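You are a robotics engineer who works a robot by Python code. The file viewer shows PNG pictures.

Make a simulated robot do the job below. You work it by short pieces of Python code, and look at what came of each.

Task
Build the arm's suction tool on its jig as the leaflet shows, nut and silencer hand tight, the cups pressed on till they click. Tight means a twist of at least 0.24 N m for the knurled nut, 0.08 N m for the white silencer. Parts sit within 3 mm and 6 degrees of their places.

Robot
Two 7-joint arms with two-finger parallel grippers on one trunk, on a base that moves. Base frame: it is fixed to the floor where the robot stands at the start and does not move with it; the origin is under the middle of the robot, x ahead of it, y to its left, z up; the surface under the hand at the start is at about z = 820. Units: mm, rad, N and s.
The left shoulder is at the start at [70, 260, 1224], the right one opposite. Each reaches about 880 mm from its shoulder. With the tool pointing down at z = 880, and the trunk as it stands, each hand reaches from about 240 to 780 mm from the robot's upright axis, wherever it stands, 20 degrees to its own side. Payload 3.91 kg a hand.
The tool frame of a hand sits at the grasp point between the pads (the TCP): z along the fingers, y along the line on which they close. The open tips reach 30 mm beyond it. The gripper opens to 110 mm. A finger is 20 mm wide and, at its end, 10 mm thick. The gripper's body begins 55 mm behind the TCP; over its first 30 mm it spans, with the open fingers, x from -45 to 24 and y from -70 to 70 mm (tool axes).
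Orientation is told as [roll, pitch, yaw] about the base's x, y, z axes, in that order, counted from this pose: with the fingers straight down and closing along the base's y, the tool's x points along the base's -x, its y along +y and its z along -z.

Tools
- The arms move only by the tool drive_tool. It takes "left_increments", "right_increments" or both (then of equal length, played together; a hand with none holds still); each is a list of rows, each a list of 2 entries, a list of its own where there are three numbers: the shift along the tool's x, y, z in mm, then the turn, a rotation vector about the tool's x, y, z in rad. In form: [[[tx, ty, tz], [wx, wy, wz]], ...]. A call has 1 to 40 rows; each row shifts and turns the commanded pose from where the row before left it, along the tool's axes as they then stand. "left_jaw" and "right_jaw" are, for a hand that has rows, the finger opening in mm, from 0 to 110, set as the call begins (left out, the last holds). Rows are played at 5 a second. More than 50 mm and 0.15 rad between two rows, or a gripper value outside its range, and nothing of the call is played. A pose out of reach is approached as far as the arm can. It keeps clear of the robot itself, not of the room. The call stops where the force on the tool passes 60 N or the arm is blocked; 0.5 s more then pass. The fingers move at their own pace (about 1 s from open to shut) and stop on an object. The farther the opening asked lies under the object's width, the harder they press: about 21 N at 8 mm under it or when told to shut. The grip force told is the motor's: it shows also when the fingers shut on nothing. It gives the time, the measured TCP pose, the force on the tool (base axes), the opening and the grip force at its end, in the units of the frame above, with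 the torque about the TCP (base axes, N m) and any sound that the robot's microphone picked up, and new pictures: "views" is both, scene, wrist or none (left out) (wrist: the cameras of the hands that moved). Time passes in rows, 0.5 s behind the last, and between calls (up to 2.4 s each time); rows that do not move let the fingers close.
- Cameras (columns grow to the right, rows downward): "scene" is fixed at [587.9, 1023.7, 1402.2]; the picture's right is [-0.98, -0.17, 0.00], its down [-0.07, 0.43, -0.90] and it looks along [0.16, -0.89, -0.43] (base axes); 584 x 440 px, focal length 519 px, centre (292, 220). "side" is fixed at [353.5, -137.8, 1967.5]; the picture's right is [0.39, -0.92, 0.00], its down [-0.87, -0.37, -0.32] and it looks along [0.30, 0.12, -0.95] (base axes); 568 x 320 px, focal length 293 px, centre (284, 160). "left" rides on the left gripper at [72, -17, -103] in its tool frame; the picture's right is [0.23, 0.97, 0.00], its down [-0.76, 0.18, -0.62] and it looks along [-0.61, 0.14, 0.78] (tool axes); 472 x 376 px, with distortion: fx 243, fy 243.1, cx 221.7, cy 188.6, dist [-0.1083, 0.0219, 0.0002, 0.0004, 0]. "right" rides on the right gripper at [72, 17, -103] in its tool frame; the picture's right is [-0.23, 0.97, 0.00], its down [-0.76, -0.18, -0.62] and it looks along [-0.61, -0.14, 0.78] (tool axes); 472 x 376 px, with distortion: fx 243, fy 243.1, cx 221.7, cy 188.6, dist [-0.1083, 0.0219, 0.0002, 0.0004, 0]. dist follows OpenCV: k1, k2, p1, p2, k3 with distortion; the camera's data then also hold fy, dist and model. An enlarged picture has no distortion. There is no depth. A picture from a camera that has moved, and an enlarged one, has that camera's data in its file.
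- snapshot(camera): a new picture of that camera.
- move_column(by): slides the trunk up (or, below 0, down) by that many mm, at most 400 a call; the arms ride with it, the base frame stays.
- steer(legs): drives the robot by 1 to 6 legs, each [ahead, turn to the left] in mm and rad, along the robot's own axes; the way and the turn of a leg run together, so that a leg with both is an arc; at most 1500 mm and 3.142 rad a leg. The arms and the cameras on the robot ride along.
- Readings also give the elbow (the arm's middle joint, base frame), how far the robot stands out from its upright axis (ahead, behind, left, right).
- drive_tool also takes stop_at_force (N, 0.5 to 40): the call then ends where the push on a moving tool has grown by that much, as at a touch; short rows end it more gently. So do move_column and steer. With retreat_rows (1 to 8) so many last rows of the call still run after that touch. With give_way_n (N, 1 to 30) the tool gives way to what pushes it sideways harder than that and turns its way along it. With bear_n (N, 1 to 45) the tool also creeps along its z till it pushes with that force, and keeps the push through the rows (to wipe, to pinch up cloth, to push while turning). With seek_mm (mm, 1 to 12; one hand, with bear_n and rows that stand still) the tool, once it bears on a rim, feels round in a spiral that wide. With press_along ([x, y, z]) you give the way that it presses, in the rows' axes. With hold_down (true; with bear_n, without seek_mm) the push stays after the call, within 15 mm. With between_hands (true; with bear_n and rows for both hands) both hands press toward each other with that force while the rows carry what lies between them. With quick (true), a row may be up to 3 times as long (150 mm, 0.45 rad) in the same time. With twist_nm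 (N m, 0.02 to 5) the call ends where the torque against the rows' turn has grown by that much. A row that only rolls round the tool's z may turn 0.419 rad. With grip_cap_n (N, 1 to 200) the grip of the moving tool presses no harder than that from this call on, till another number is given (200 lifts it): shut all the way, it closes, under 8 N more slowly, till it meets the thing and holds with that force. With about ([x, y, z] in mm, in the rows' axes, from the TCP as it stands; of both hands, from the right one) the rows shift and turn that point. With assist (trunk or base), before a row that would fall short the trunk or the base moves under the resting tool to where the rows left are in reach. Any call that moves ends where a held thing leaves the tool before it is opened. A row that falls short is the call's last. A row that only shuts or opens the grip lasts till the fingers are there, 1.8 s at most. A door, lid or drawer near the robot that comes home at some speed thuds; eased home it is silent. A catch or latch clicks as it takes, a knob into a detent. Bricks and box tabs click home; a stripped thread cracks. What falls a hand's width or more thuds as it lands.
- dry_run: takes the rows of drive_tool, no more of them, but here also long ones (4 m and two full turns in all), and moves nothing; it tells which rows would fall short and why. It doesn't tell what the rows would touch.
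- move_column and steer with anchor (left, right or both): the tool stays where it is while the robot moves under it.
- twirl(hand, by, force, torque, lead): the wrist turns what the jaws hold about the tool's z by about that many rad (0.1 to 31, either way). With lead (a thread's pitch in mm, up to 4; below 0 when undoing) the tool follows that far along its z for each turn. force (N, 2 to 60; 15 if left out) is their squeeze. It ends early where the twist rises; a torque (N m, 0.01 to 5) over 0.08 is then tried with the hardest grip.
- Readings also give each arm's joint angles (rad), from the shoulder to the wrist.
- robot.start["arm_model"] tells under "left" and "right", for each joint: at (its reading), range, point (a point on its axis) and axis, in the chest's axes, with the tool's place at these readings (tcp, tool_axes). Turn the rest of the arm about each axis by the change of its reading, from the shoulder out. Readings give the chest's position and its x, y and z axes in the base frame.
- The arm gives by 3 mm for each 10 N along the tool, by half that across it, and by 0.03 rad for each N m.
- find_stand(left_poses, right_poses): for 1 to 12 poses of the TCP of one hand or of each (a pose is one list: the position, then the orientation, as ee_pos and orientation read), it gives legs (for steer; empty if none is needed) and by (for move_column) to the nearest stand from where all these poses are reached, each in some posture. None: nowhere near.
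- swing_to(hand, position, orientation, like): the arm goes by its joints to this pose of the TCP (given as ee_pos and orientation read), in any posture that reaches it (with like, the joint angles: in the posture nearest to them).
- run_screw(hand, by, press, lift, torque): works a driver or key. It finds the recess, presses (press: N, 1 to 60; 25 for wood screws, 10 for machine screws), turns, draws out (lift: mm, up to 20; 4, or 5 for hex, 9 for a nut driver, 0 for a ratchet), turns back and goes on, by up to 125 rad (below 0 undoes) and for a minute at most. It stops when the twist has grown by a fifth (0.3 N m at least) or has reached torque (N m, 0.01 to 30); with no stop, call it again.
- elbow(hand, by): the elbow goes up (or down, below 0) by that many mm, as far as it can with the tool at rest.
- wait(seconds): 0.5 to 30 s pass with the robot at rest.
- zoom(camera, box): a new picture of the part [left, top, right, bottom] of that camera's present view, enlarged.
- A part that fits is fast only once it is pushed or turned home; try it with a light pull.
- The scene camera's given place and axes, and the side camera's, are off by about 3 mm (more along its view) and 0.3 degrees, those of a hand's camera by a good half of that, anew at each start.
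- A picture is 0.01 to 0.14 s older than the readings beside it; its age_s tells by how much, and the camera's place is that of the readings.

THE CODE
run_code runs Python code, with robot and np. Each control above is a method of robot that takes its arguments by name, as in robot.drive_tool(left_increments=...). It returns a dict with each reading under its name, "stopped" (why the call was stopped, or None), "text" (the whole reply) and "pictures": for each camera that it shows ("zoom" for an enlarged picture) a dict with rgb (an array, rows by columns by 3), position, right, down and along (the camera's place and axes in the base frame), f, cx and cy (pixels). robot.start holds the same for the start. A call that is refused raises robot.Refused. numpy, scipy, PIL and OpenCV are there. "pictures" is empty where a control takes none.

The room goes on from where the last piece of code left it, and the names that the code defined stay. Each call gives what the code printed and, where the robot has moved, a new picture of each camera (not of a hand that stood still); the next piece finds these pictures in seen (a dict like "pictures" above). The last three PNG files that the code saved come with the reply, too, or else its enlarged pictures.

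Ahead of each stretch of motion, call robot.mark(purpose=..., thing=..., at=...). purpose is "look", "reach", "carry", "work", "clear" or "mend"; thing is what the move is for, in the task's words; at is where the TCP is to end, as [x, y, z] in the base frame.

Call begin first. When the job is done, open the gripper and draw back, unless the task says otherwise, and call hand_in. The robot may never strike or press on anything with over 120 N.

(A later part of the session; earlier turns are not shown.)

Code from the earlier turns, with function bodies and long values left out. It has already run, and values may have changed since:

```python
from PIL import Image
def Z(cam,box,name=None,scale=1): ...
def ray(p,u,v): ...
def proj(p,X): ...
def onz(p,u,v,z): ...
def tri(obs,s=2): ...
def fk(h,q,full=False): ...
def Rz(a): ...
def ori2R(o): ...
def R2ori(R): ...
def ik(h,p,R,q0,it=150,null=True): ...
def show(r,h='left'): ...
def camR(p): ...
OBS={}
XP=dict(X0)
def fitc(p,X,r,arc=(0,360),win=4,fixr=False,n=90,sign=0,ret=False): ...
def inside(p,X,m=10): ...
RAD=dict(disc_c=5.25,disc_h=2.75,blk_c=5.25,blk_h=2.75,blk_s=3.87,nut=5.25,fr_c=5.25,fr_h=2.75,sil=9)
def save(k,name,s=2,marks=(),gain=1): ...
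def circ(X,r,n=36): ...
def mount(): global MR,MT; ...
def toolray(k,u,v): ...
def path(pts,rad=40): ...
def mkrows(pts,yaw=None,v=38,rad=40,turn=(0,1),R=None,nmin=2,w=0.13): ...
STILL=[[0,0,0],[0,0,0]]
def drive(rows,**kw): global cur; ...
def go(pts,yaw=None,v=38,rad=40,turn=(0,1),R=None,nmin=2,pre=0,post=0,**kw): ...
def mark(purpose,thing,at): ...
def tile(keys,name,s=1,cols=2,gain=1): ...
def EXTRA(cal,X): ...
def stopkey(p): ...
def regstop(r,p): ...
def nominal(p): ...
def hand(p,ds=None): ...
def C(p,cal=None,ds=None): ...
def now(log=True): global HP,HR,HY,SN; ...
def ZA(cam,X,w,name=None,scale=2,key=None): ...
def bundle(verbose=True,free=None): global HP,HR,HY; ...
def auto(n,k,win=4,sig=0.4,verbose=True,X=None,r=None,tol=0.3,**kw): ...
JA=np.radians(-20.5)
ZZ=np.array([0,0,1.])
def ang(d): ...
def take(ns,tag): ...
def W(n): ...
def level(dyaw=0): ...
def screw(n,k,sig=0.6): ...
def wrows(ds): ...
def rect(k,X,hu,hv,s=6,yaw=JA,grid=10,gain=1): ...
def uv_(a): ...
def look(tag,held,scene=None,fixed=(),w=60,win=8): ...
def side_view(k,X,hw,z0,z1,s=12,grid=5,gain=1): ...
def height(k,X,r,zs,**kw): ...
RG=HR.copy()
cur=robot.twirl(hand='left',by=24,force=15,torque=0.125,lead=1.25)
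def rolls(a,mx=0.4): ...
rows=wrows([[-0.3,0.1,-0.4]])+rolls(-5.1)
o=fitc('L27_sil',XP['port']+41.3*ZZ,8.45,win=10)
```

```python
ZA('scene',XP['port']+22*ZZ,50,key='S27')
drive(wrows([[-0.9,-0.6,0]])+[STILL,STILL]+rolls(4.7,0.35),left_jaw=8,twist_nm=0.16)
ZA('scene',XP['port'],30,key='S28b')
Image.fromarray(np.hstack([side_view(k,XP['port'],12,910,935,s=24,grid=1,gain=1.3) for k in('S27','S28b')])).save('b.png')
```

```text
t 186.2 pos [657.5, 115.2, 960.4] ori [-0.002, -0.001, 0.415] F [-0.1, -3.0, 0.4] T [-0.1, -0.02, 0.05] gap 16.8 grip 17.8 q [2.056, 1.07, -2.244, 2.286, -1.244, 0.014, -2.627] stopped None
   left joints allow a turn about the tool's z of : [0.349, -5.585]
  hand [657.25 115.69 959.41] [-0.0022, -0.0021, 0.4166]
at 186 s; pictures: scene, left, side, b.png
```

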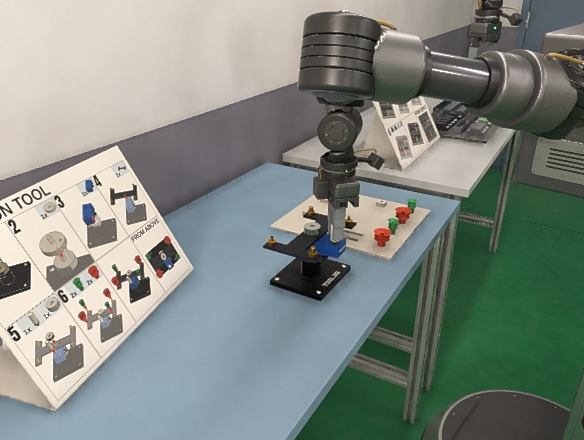

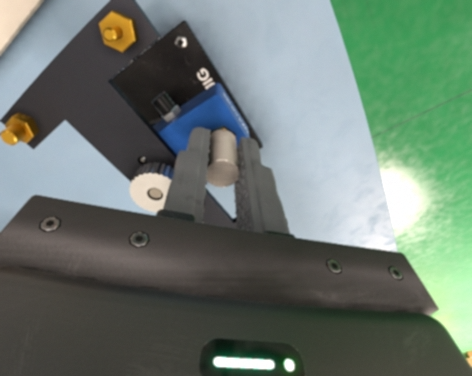

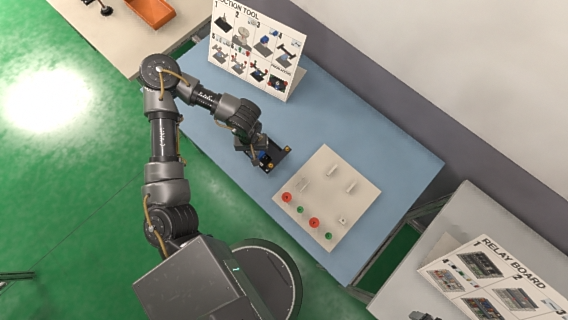

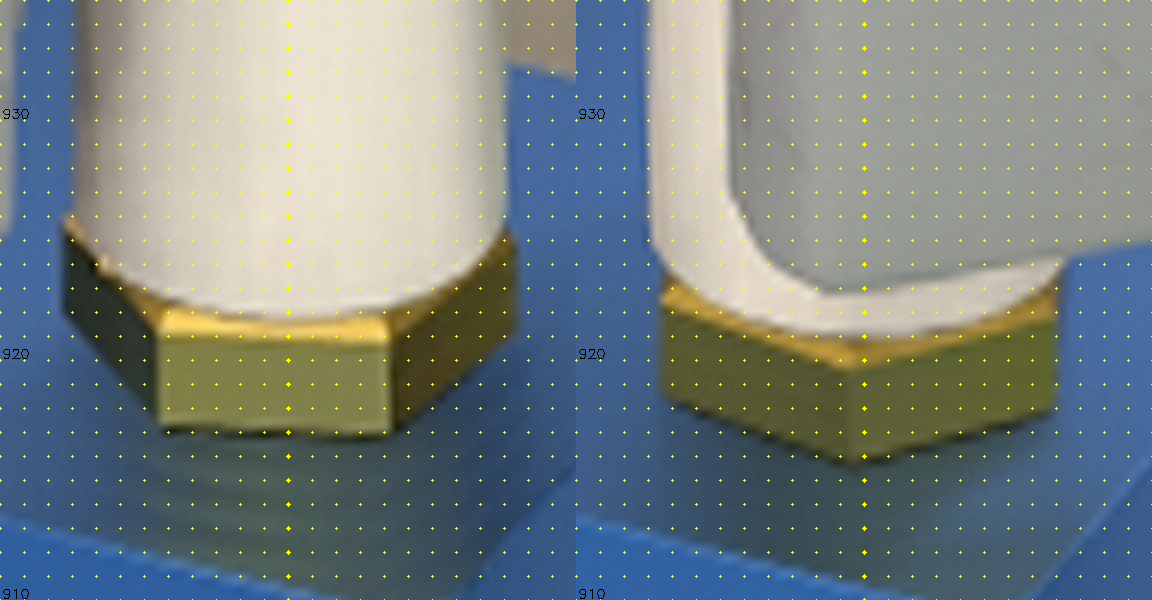

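```python
mark('work','white silencer',HP-[0,0,0.8])
drive(wrows([[0,-0.3,-0.3]])+rolls(-4.7),left_jaw=27)
ZA('scene',XP['port']+22*ZZ,50,key='S29')
cur=robot.twirl(hand='left',by=7,force=15,torque=0.15,lead=1.0);show(cur);print(now())
ZA('scene',XP['port']+22*ZZ,50,'a.png',key='S30');ZA('scene',XP['port'],30,key='S30b')
Image.fromarray(np.hstack([side_view(k,XP['port'],12,910,935,s=24,grid=1,gain=1.3) for k in('S29','S30b')])).save('b.png')
```

```text
t 189.7 pos [657.9, 115.3, 960.3] ori [0.01, 0.002, -1.164] F [0.4, 1.5, -0.8] T [-0.02, 0.04, -0.01] gap 26.8 grip 0.1 q [2.059, 1.065, -2.246, 2.29, -1.246, 0.009, 2.084] stopped None
   left joints allow a turn about the tool's z of : [5.061, -0.873]
  hand [657.7  115.27 959.91] [0.0096, 0.0016, -1.1645]
t 206.2 pos [656.5, 114.3, 958.7] ori [0.0, 0.004, -2.657] F [0.4, -0.1, 0.4] T [-0.02, -0.03, -0.03] gap 28.0 grip 0.1 q [1.887, 1.114, -1.997, 2.285, -1.379, 0.009, 0.585] stopped the twist at the wrist rose to the torque asked for
   left_mean force : [0.34, -0.22, 0.01]
   right_mean force : [0.17, -0.04, -0.2]
   fingers rolled : 2.478
   strokes : 4
(array([657.03, 114.  , 959.11]), array([-0.  ,  0.  , -2.66]))
at 206 s; pictures: scene, left, side, a.png, b.png
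```

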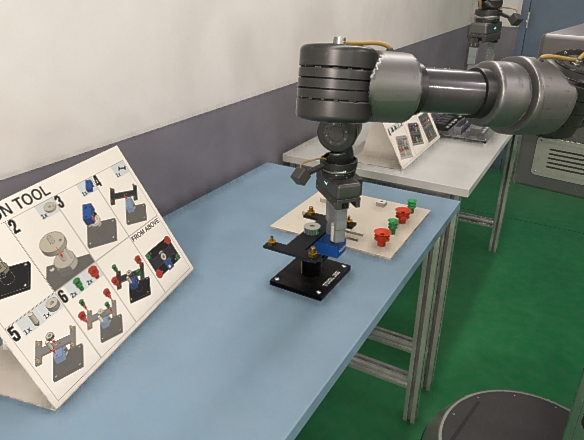

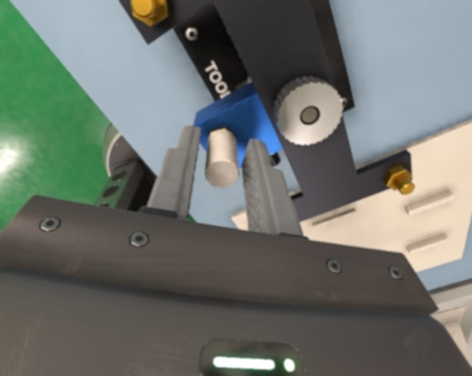

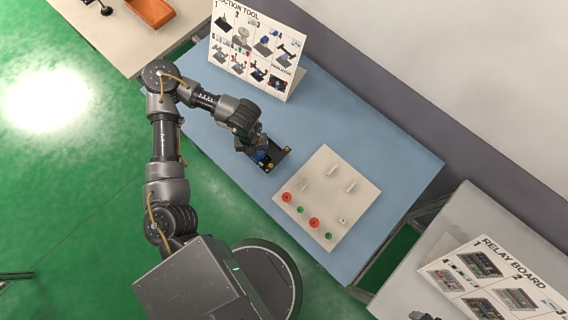

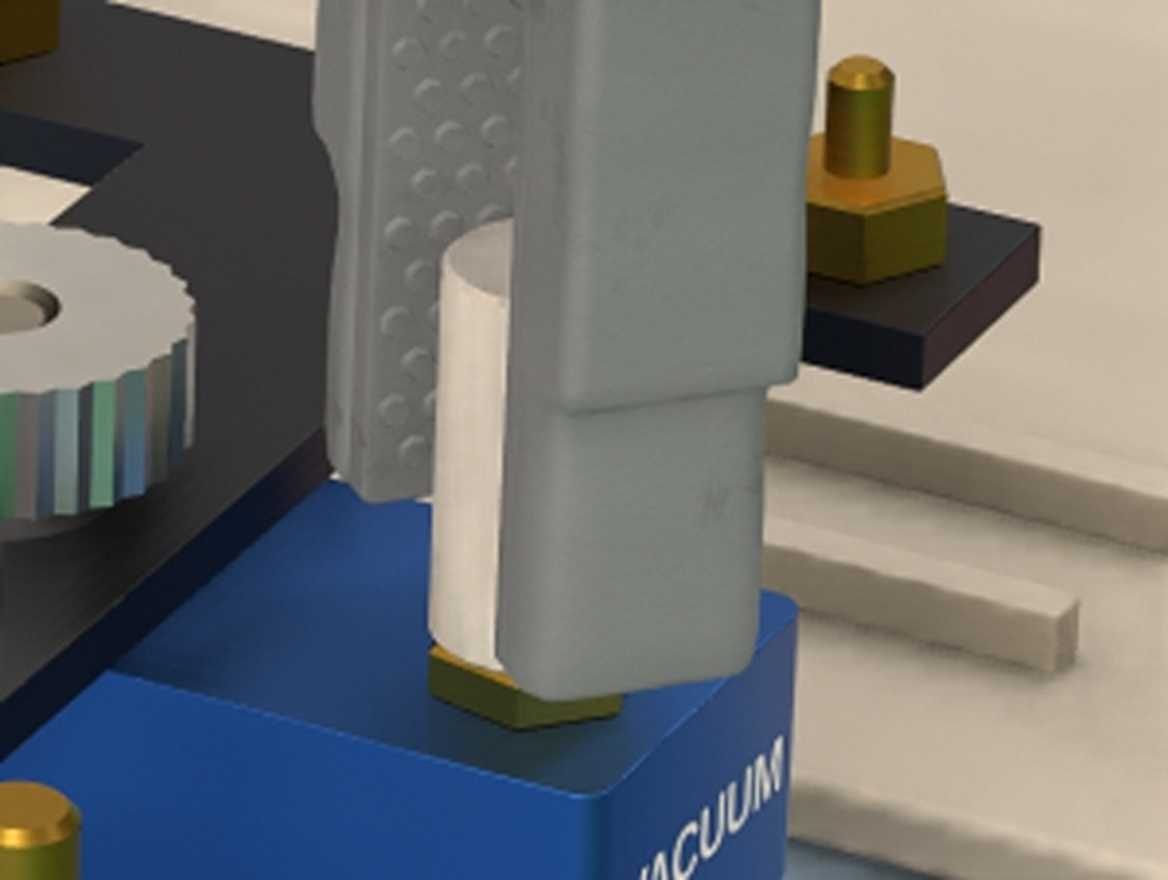

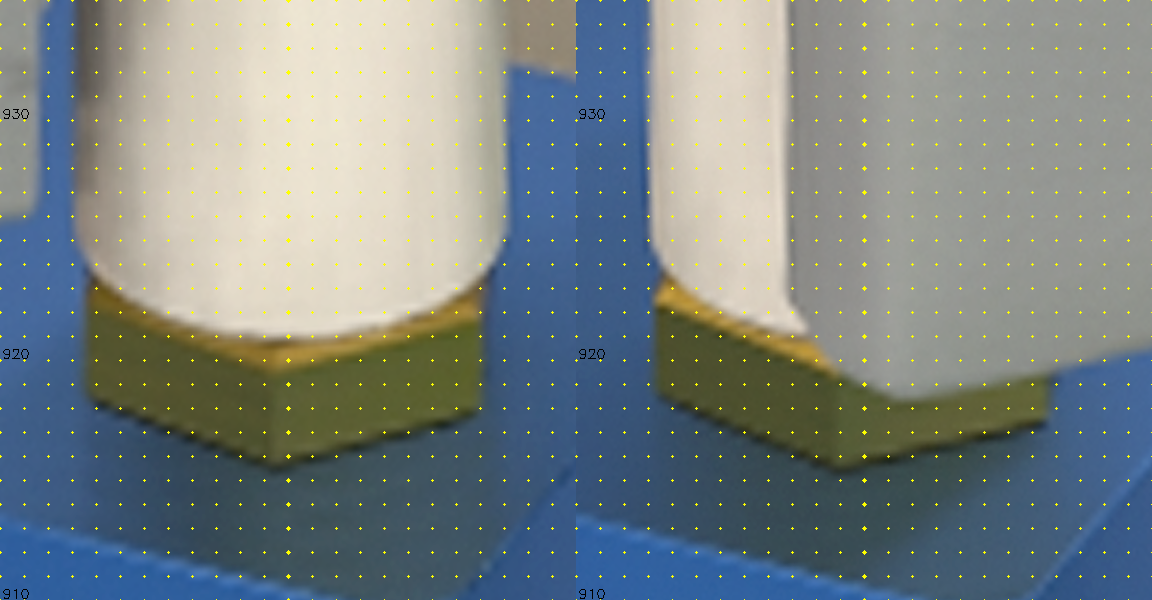

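```python
look(30,[],win=8,fixed=['nutT','bBR','bFL'])
bundle(['bBR','bFL','bFR','bBL'])
CY=JA-np.pi/2+0.1
def tocup(n,name,tag,lift=62,jaw=None):
    T=XP[n]+4.6*ZZ-ori2R([0,0,CY])@[0,-0.55,0]
    mark('reach',name,T)
    go([HP+[0,0,lift],T+[0,0,125],T],yaw=CY,rad=[22,75],turn=(0.12,0.9),left_jaw=jaw or (56 if n[0]=='r' else 46));print(T)
    ZA('left',XP[n],120 if n[0]=='r' else 90,key=f'L{tag}_{n}');auto(n,f'L{tag}_{n}',win=9,tol=0.6,sig=0.5)
    bundle([n]);print('in hand',HR.T@(XP[n]-HP))
    save(f'L{tag}_{n}','a.png',marks=[circ(XP[n],RAD[n])])
tocup('r1','red cup',31)
ZA('scene',XP['port']+22*ZZ,50,'b.png',key='S31');print(height('S31',XP['port'],8.4,np.arange(958,963,1.)))
```

```text
j1 L30_j1 no blob
j2 L30_j2 [-1.11 -0.69  0.  ] size 0.86 True
j4 L30_j4 [-0.26 -1.3   0.  ] size 0.82 False
nutT L30_nutT [ 0.07 -0.01  0.  ] r 4.92 res 0.66 ok 0.37 False
bBR L30_bBR [-0.45  0.17  0.  ] r 4.50 res 0.57 ok 0.43 False
bFL L30_bFL [-0.9  -0.62  0.  ] r 4.00 res 0.20 ok 0.68 False
left [ 0.24  0.28  3.12 -2.29 -1.4   0.64] +- [0.19 0.23 0.28 0.68 0.64 0.64]
left [ 712.6  163.1 1064.9] [ 0.41  0.88 -0.48 -0.27  0.54 -1.75] prior [-0.53  0.3  -0.41 -0.41  0.76 -1.68] +- [0.25 0.24 0.5  0.89 0.89 0.9 ]
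bBL [776.19 156.62 944.03] +- [0.24 0.24 0.21]
bBR [720.96   6.66 944.06] +- [0.22 0.5  0.25]
bFL [691.79 187.82 943.98] +- [0.22 0.24 0.21]
bFR [636.46  37.7  944.01] +- [0.2  0.21 0.2 ]
rms 0.46 [] fing 1.8
hand [657.97 114.58 959.05] [-0.0, 0.0051, -2.6554]
t 209.2 pos [563.1, -57.9, 870.6] ori [-0.003, 0.002, -1.826] F [0.7, 0.0, 0.6] T [-0.02, 0.0, 0.01] gap 55.9 grip 0.0 q [1.662, 0.459, -2.103, 2.22, -1.121, -0.22, 1.962] stopped None
   left joints allow a turn about the tool's z of : [4.887, -1.047]
  hand [563.56 -58.41 870.06] [-0.0032, 0.002, -1.8251]
[563.59 -57.59 869.47]
r1 L31_r1 [ 0.12 -0.49  0.  ] r 20.14 res 0.19 ok 0.97 True
left [ 0.23  0.27  3.12 -2.32 -1.37  0.59] +- [0.19 0.23 0.28 0.68 0.64 0.64]
left [565.2  15.3 974.7] [-0.57  0.84  0.39 -0.1  -0.23 -0.91] prior [-0.46  0.51  0.54 -0.1  -0.23 -0.91] +- [0.2  0.35 0.45 0.9  0.9  0.9 ]
r1 [563.07 -57.48 864.88] +- [0.23 0.25 0.24]
rms 0.46 [] fing 1.8
hand [563.45 -58.09 869.92] [-0.0032, 0.002, -1.8251]
in hand [ 0.48 -0.51  5.04]
(np.float64(960.08), array([-0.08, -0.01]), array([8.37, 0.15, 0.89]))
at 209 s; pictures: scene, left, side, a.png, b.png
```

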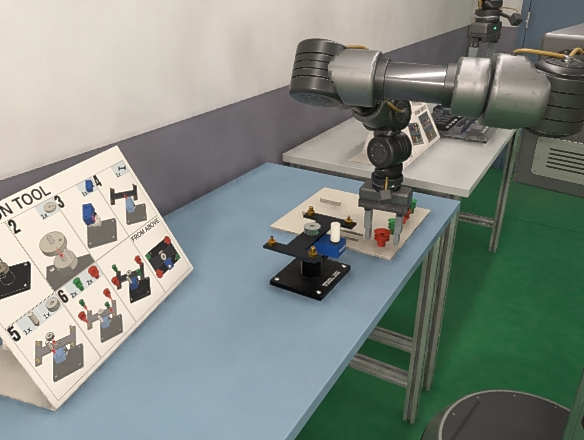

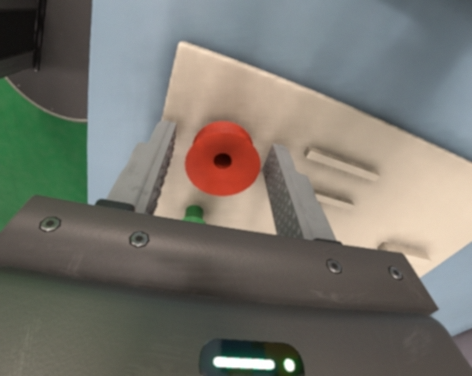

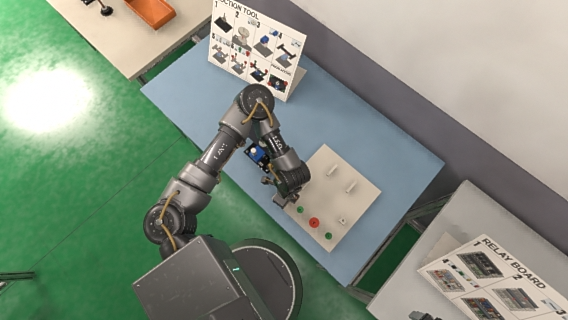

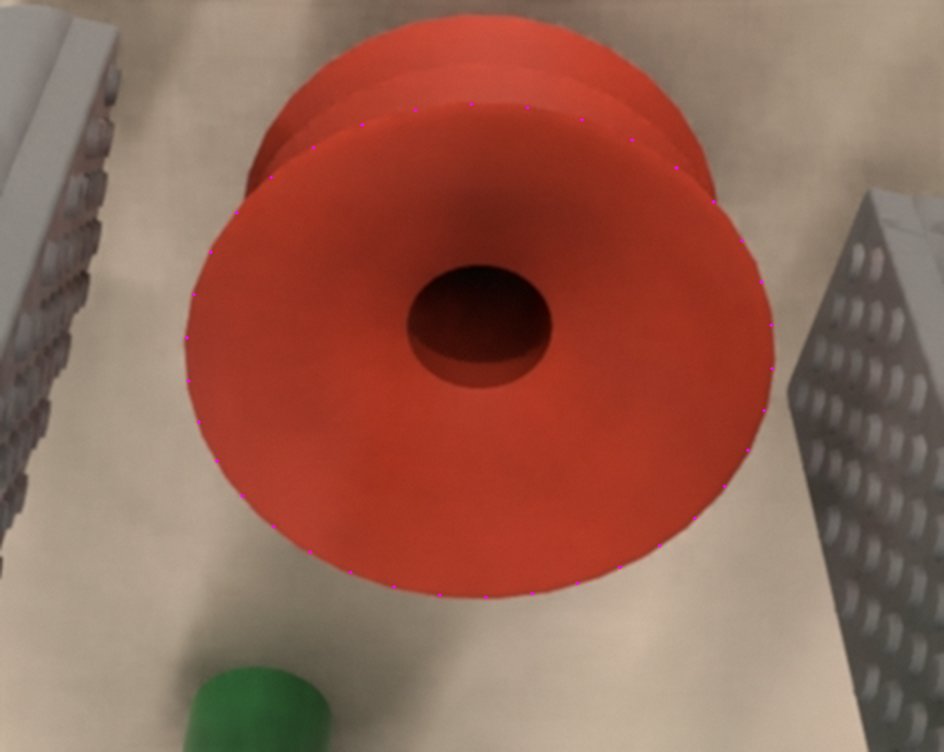

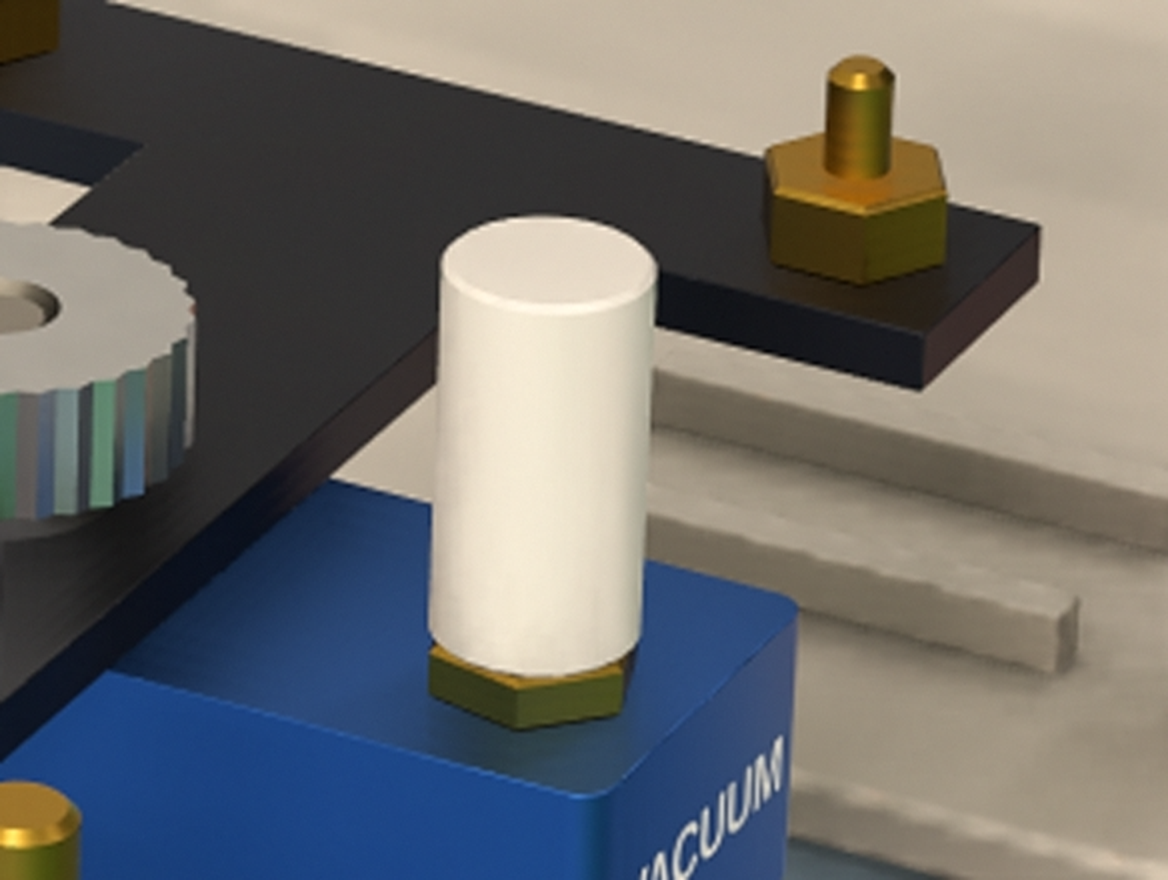

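```python
OBS.pop(('j2','L30_j2'),None)
def carrycup(n,b,name,tag,gap=5):
    global RG
    drive([STILL],left_jaw=24 if n[0]=='r' else 12)
    assert cur['left_finger_gap']>(30 if n[0]=='r' else 17)
    take([n],'');XP['h_'+n][1]=-0.55;RG=HR.copy()
    T=XP[b]+(35+gap)*ZZ-RG@XP['h_'+n]
    mark('carry',name,T)
    go([HP+[0,0,158],T+[0,0,38],T],R=RG,rad=[70,32],post=1);print(T)
def measurecup(n,b,tag,fixed):
    h='h_'+n
    look(tag,[],win=9,fixed=fixed)
    ZA('left',W(h),120 if n[0]=='r' else 90,key=f'L{tag}_{h}');auto(h,f'L{tag}_{h}',win=9,tol=0.6,sig=0.5)
    ZA('scene',XP[b]+14*ZZ,50,key=f'S{tag}_{h}');auto(h,f'S{tag}_{h}',win=7,tol=0.6,sig=0.4,arc=[(-140,130)])
    bundle([h,b]);B=W(h)+HR@RG.T@[0,0,-35];print('top',W(h)-XP[b],'bottom',B-XP[b])
    rs,rb=(9.4,18) if n[0]=='r' else (7.4,11.5)
    save(f'S{tag}_{h}','a.png',marks=[circ(W(h),RAD[n]),circ(B,rs),circ(XP[b],RAD[b],18)]);save(f'L{tag}_{h}','b.png',marks=[circ(W(h),RAD[n]),circ(B+17*ZZ,rb),circ(XP[b],RAD[b],18)])
    return XP[b]-B
carrycup('r1','bFL','red cup',32)
e=measurecup('r1','bFL',32,['bBL'])
```

```text
t 209.9 pos [563.2, -57.9, 870.5] ori [-0.003, 0.002, -1.826] F [0.2, 0.3, -0.4] T [0.01, 0.03, 0.02] gap 38.2 grip 20.9 q [1.66, 0.459, -2.103, 2.22, -1.121, -0.22, 1.96] stopped None
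   left_mean force : [-0.13, 0.05, 0.09]
   right_mean force : [-0.09, -0.08, 0.01]
   left joints allow a turn about the tool's z of : [4.887, -1.047]
  hand [563.66 -58.47 869.97] [-0.0032, 0.002, -1.8251]
t 213.4 pos [691.4, 188.0, 987.7] ori [-0.003, 0.002, -1.826] F [0.1, 0.9, -1.3] T [0.0, 0.02, -0.02] gap 38.2 grip 21.3 q [2.225, 1.271, -2.278, 2.159, -1.412, 0.112, 1.103] stopped None
   left joints allow a turn about the tool's z of : [4.014, -1.745]
  hand [692.18 188.35 987.39] [-0.0027, 0.0033, -1.8253]
[692.13 186.88 989.07]
j2 L32_j2 no blob
j3 L32_j3 no blob
bBL L32_bBL [-0.2   0.67  0.  ] r 2.02 res 0.23 ok 0.88 True
h_r1 L32_h_r1 [-0.1  -0.57  0.  ] r 20.22 res 0.30 ok 0.89 True
h_r1 S32_h_r1 [-0.69 -2.37  0.  ] r 21.20 res 0.59 ok 0.45 False
left [ 0.29  0.32  3.11 -2.42 -1.4   0.63] +- [0.19 0.23 0.28 0.68 0.63 0.64]
left [ 694.   262.7 1092.4] [-0.67 -0.71  0.53 -1.2   0.53 -0.72] prior [-0.78 -0.35  0.31 -1.14  0.6  -0.66] +- [0.3  0.34 0.42 0.9  0.89 0.89]
bFL [691.89 187.85 943.98] +- [0.22 0.24 0.21]
h_r1 [ 0.34 -0.48  4.79] +- [27.04  6.41 41.56]
rms 0.46 [] fing 1.8
hand [692.28 187.98 987.61] [-0.0026, 0.0032, -1.8254]
top [ 0.01  0.6  38.84] bottom [0.04 0.63 3.84]
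at 213 s; pictures: scene, left, side, a.png, b.png
```

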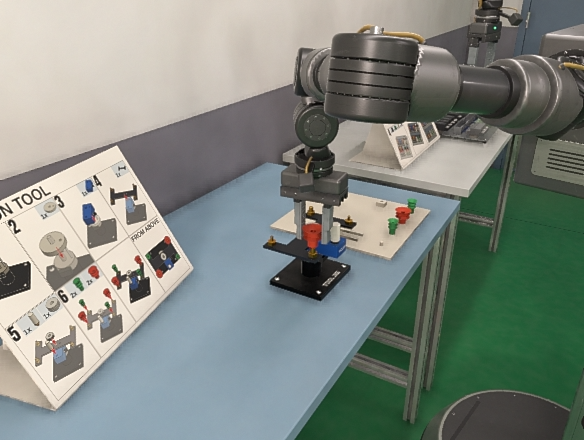

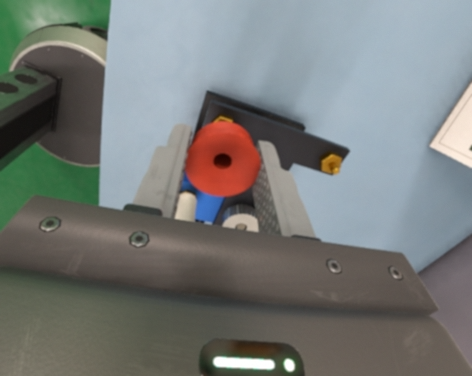

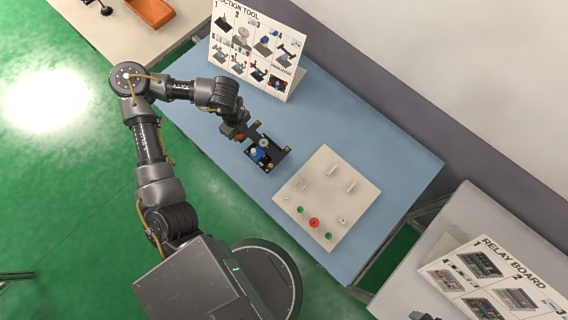

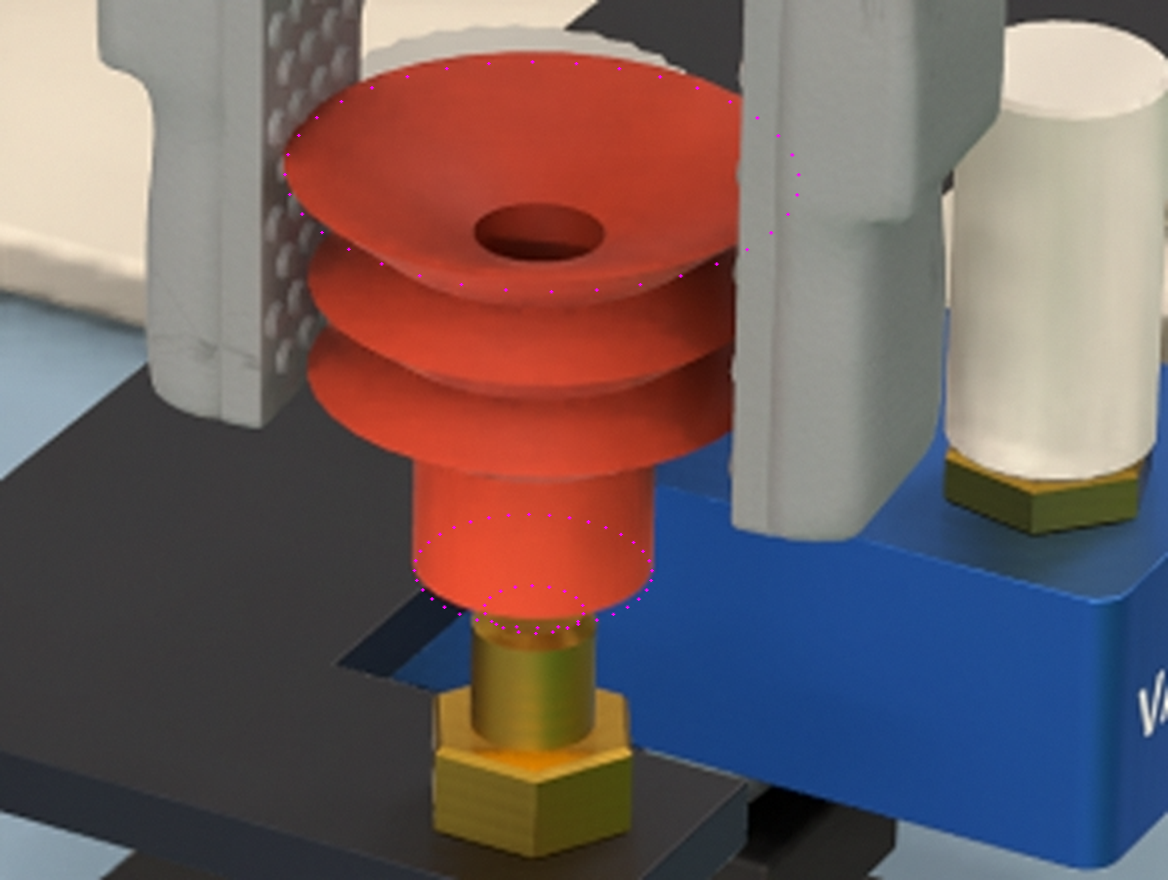

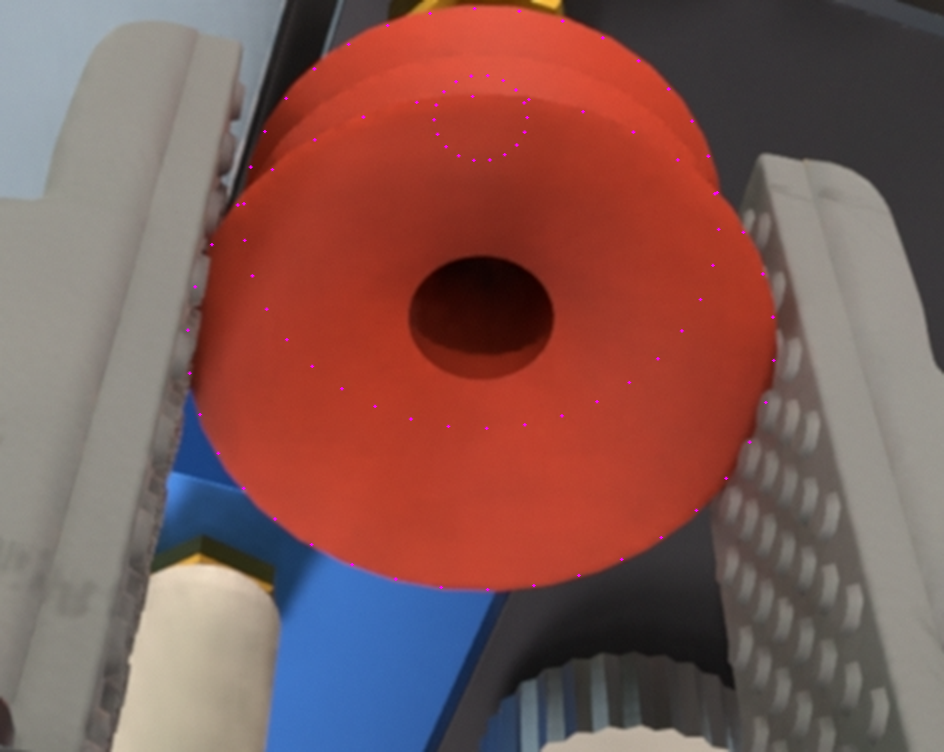

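```python
def auto2(n,k,**kw):
    X=W(n);best=None
    for dz in(0,.7,-.7,1.4,-1.4):
        for dx in(0,.8,-.8):
            o=fitc(k,X+[dx,0,dz],RAD[n],win=4,**kw)
            if o and abs(o[1]-RAD[n])<0.4 and (best is None or o[2]+1-o[3]<best[2]+1-best[3]):best=o
    if best is None:print(n,k,'none');return
    good=best[2]<0.5 and best[3]>0.75;print(n,k,best[0]-X,np.round(best[1:],2),good)
    if good:OBS[n,k]=(*proj(C(k),best[0]),0.5)
def measurecup(n,b,tag,fixed):
    h='h_'+n
    look(tag,[])
    for f_ in fixed: ZA('left',XP[f_],78 if RAD[f_]<10 else 120,key=f'L{tag}_{f_}');auto2(f_,f'L{tag}_{f_}')
    ZA('left',W(h),120 if n[0]=='r' else 90,key=f'L{tag}_{h}');auto2(h,f'L{tag}_{h}')
    ZA('scene',XP[b]+14*ZZ,50,key=f'S{tag}_{h}');auto2(h,f'S{tag}_{h}',arc=[(-130,125)])
    bundle([h,b]);B=W(h)+HR@RG.T@[0,0,-35];print('top',W(h)-XP[b],'bottom',B-XP[b])
    rs,rb=(9.4,18) if n[0]=='r' else (7.4,11.5)
    save(f'S{tag}_{h}','a.png',marks=[circ(W(h),RAD[n]),circ(B,rs),circ(XP[b],RAD[b],18)]);save(f'L{tag}_{h}','b.png',marks=[circ(W(h),RAD[n]),circ(B+17*ZZ,rb),circ(XP[b],RAD[b],18)])
    return XP[b]-B
e=measurecup('r1','bFL',32,['bBL'])
```

```text
j2 L32_j2 no blob
j3 L32_j3 no blob
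bBL L32_bBL [-0.4   0.49  0.7 ] [2.01 0.19 0.89] True
h_r1 L32_h_r1 [-0.01 -0.46 -0.7 ] [20.3   0.26  0.89] True
h_r1 S32_h_r1 [ 0.1  -0.38  0.7 ] [20.04  0.19  0.95] True
left [ 0.29  0.32  3.11 -2.42 -1.39  0.64] +- [0.19 0.23 0.28 0.68 0.63 0.64]
left [ 694.   262.7 1092.4] [-0.74 -0.64  0.63 -1.19  0.49 -0.67] prior [-0.78 -0.35  0.31 -1.14  0.6  -0.66] +- [0.21 0.28 0.28 0.9  0.88 0.88]
bFL [691.89 187.84 943.97] +- [0.22 0.24 0.21]
h_r1 [ 1.16 -0.68  3.55] +- [0.29 0.19 0.37]
rms 0.46 [] fing 1.8
hand [692.22 188.05 987.7 ] [-0.0026, 0.0032, -1.8253]
top [-0.04  1.51 40.18] bottom [-0.01  1.54  5.18]
at 213 s; pictures: a.png, b.png
```

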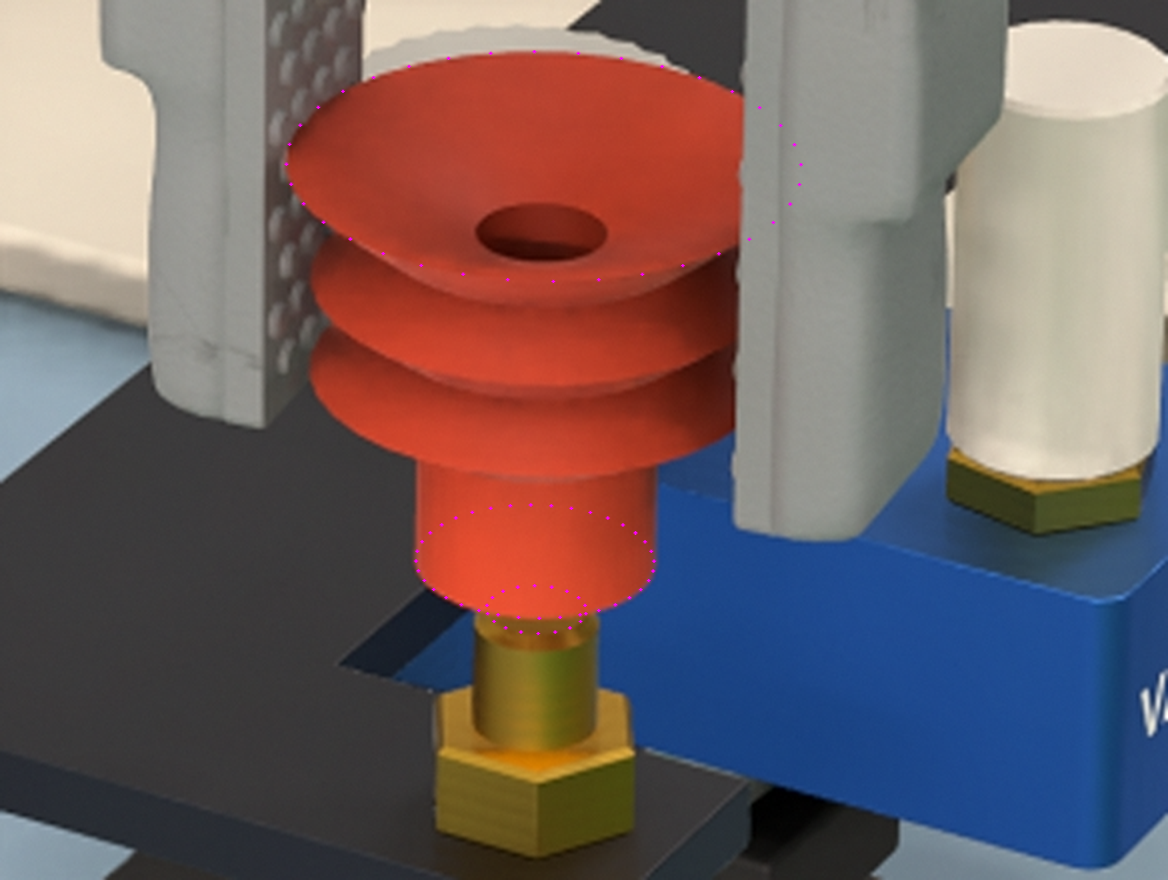

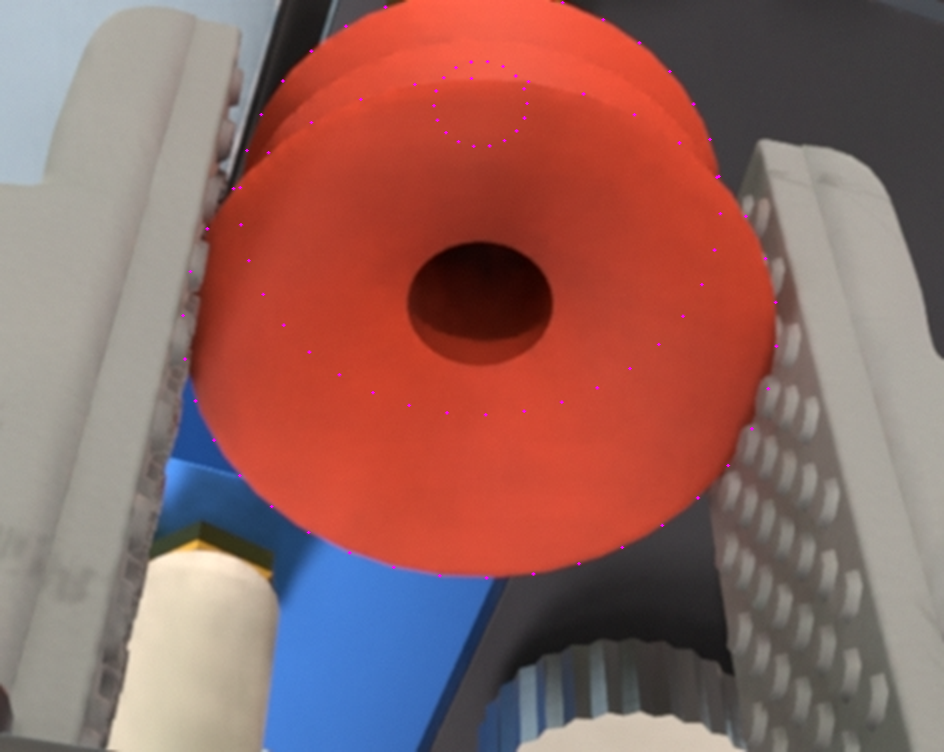

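```python
def press(e,name,over=5,F=22):
    mark('work',name,HP+e-[0,0,10])
    L=-e[2]-1.0
    n=int(np.ceil((11+over)/1.8))
    drive(wrows([[e[0]*.7,e[1]*.7,-L*.45],[e[0]*.3,e[1]*.3,-L*.55]]+[[0,0,-(11+over)/n]]*n),stop_at_force=F)
def seat(n,b,tag):
    k=f'S{tag}_{n}';ZA('scene',XP[b]+10*ZZ,50,key=k)
    print(n,'lip height',height(k,XP[b],RAD[n],np.arange(967,981,1.),arc=[(-130,125)]))
    save(k,'a.png',marks=[circ(XP[b]+25*ZZ,RAD[n]),circ(XP[b]-10*ZZ,9.4 if n[0]=='r' else 7.4)])
press(e,'red cup');seat('r1','bFL',33)
```

```text
t 215.8 pos [692.7, 186.2, 973.0] ori [-0.001, 0.002, -1.826] F [-0.2, 3.5, 13.3] T [-0.01, 0.08, 0.01] gap 38.2 grip 21.2 q [2.175, 1.267, -2.283, 2.149, -1.372, 0.073, 1.098] stopped None
   left joints allow a turn about the tool's z of : [4.014, -1.92]
   heard : snap
  hand [692.41 186.3  973.69] [-0.0018, 0.0018, -1.8262]
r1 lip height (np.float64(969.03), array([-0.16, -0.02]), array([20.04,  0.19,  0.89]))
at 216 s; pictures: scene, left, side, a.png
```

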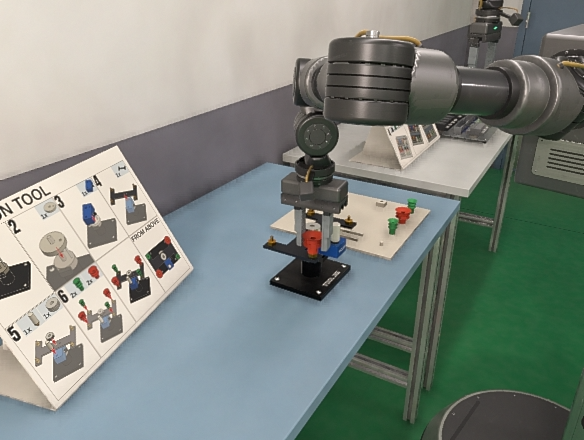

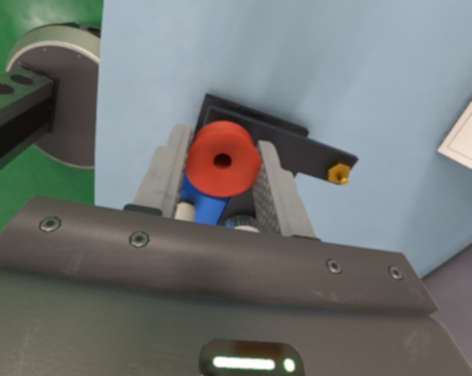

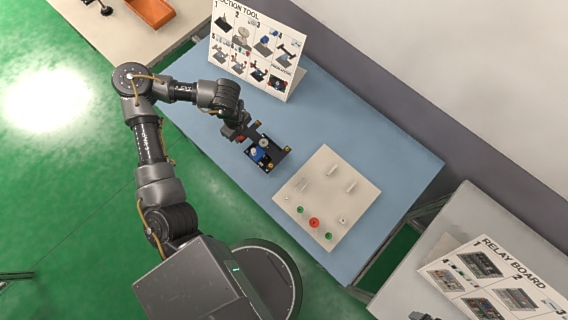

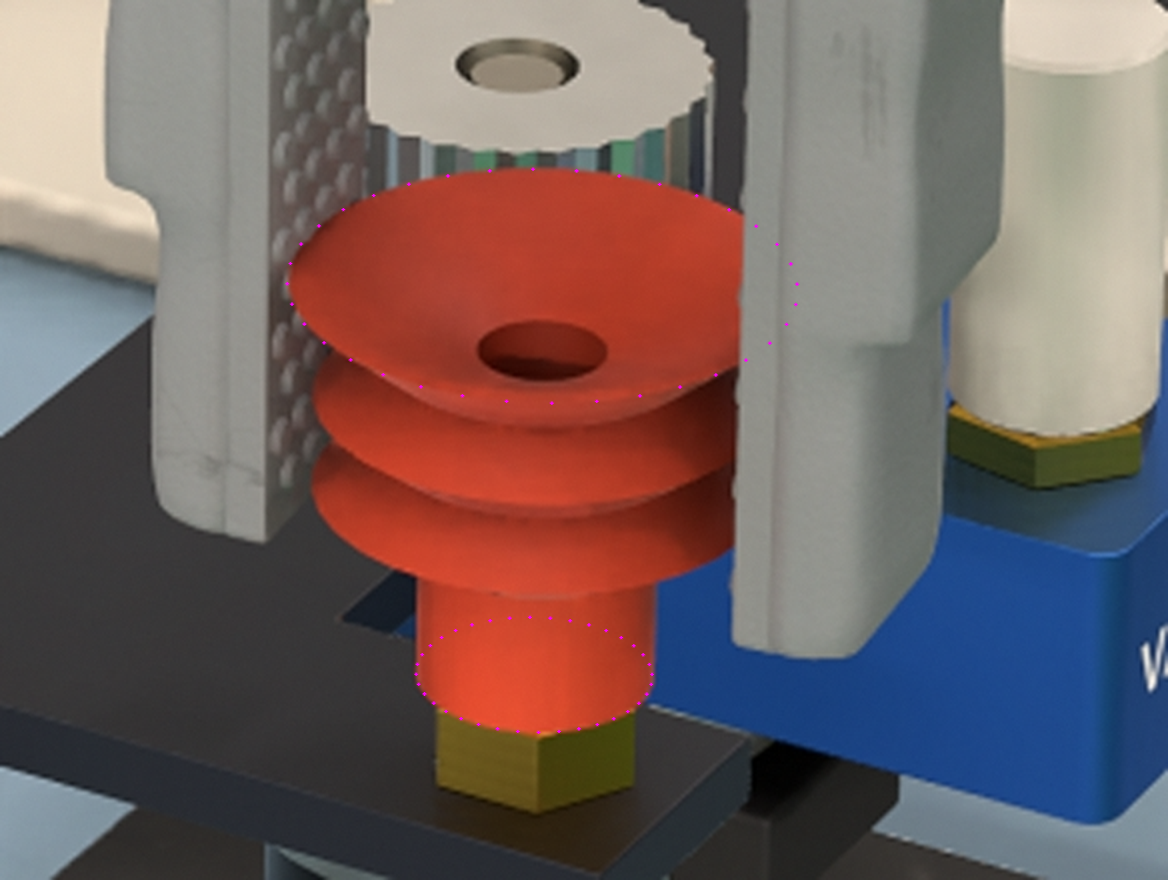

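```python
mark('work','red cup',HP+[0,0,0.5])
drive(wrows([[0,0.3,3.2],[0,0,2.4]])+[STILL]);seat('r1','bFL',34)
```

```text
t 216.5 pos [692.7, 186.2, 973.0] ori [-0.001, 0.002, -1.826] F [1.6, 1.2, 0.7] T [0.01, -0.02, 0.02] gap 38.2 grip 21.0 q [2.178, 1.269, -2.279, 2.155, -1.377, 0.075, 1.105] stopped None
   left joints allow a turn about the tool's z of : [4.014, -1.92]
  hand [692.37 186.31 973.68] [-0.0023, 0.0018, -1.8262]
r1 lip height (np.float64(969.05), array([-0.14, -0.02]), array([20.05,  0.16,  0.9 ]))
at 217 s; pictures: scene, side, a.png
```

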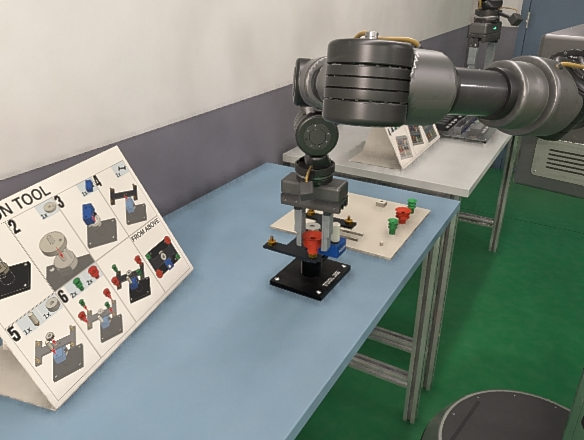

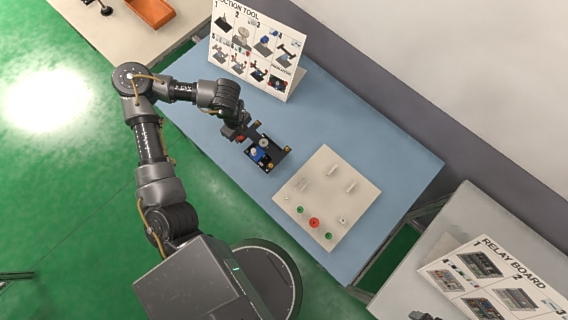

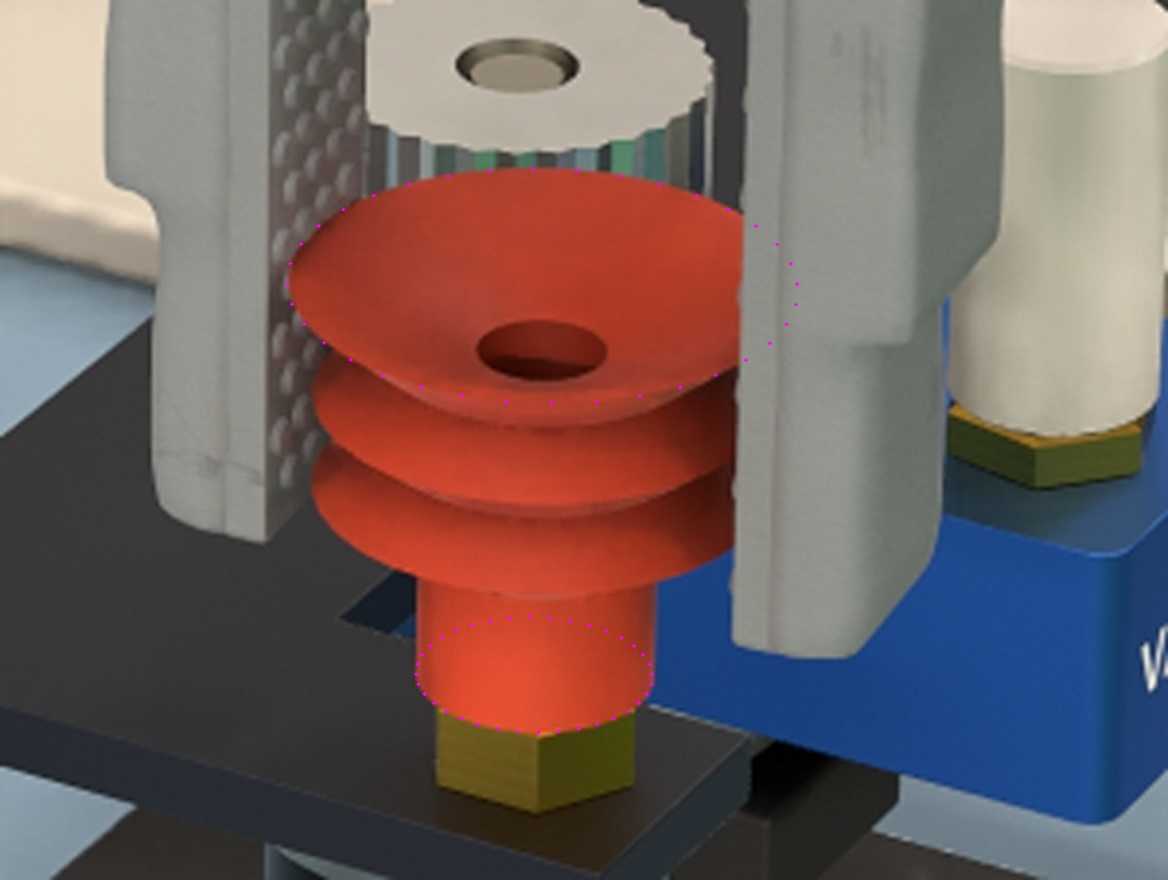

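```python
def seat(n,b,tag):
    k=f'S{tag}_{n}';ZA('scene',XP[b]+10*ZZ,50,key=k)
    hh=height(k,XP[b],RAD[n],np.arange(967,981,1.),arc=[(-130,125)]);print(n,'lip height',hh)
    save(k,'c.png',marks=[circ(XP[b]+25*ZZ,RAD[n]),circ(XP[b]-10*ZZ,9.4 if n[0]=='r' else 7.4)]);return hh[0]
drive(wrows([[0,0,1.7]])+[STILL,STILL]);z=seat('r1','bFL',34)
assert z<969.4 and cur['left_mean force'][2]<-1.5
mark('clear','red cup',HP)
drive([STILL],left_jaw=52)
tocup('g1','green cup',35,lift=50,jaw=52)
```

```text
t 217.2 pos [692.7, 186.2, 973.0] ori [-0.001, 0.002, -1.826] F [2.6, -0.2, -4.8] T [-0.02, -0.04, 0.02] gap 38.2 grip 20.9 q [2.178, 1.271, -2.278, 2.157, -1.379, 0.075, 1.105] stopped None
   left_mean force : [1.65, -0.37, -4.49]
   right_mean force : [0.31, -0.1, 0.6]
   left joints allow a turn about the tool's z of : [4.014, -1.745]
  hand [692.38 186.32 973.71] [-0.002, 0.0014, -1.8262]
r1 lip height (np.float64(969.08), array([-0.16, -0.02]), array([20.05,  0.13,  0.89]))
t 218.7 pos [691.3, 185.8, 973.0] ori [-0.001, 0.002, -1.826] F [0.5, -1.2, 0.6] T [-0.01, 0.03, 0.01] gap 52.4 grip 0.1 q [2.175, 1.271, -2.278, 2.157, -1.377, 0.073, 1.105] stopped None
   left_mean force : [1.29, -0.31, -0.58]
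   right_mean force : [-0.33, -0.04, 0.01]
   left joints allow a turn about the tool's z of : [4.014, -1.745]
  hand [691.2  186.17 973.29] [-0.0023, 0.0024, -1.8246]
t 222.2 pos [540.2, -123.5, 870.7] ori [-0.003, 0.002, -1.826] F [0.1, -0.7, 0.3] T [0.03, 0.0, 0.01] gap 52.4 grip 0.1 q [1.705, 0.246, -2.121, 2.119, -1.058, -0.141, 2.072] stopped None
   left joints allow a turn about the tool's z of : [5.061, -0.873]
  hand [ 540.29 -123.56  870.55] [-0.0037, 0.0015, -1.8252]
[ 539.29 -123.7   869.32]
g1 L35_g1 [0.41 0.67 0.  ] r 13.43 res 0.17 ok 0.98 True
left [ 0.29  0.32  3.16 -2.4  -1.38  0.67] +- [0.19 0.23 0.28 0.68 0.63 0.63]
left [541.7 -49.3 975.5] [-0.44 -0.38  0.35  0.33 -0.82 -0.78] prior [-0.09  0.06  0.15  0.33 -0.83 -0.78] +- [0.22 0.35 0.45 0.9  0.9  0.9 ]
g1 [ 538.8  -123.5   864.68] +- [0.25 0.28 0.27]
rms 0.46 [] fing 1.8
hand [ 539.94 -124.    870.75] [-0.0037, 0.0015, -1.8252]
in hand [ 0.19 -1.2   6.07]
at 222 s; pictures: scene, left, side, c.png, a.png
```

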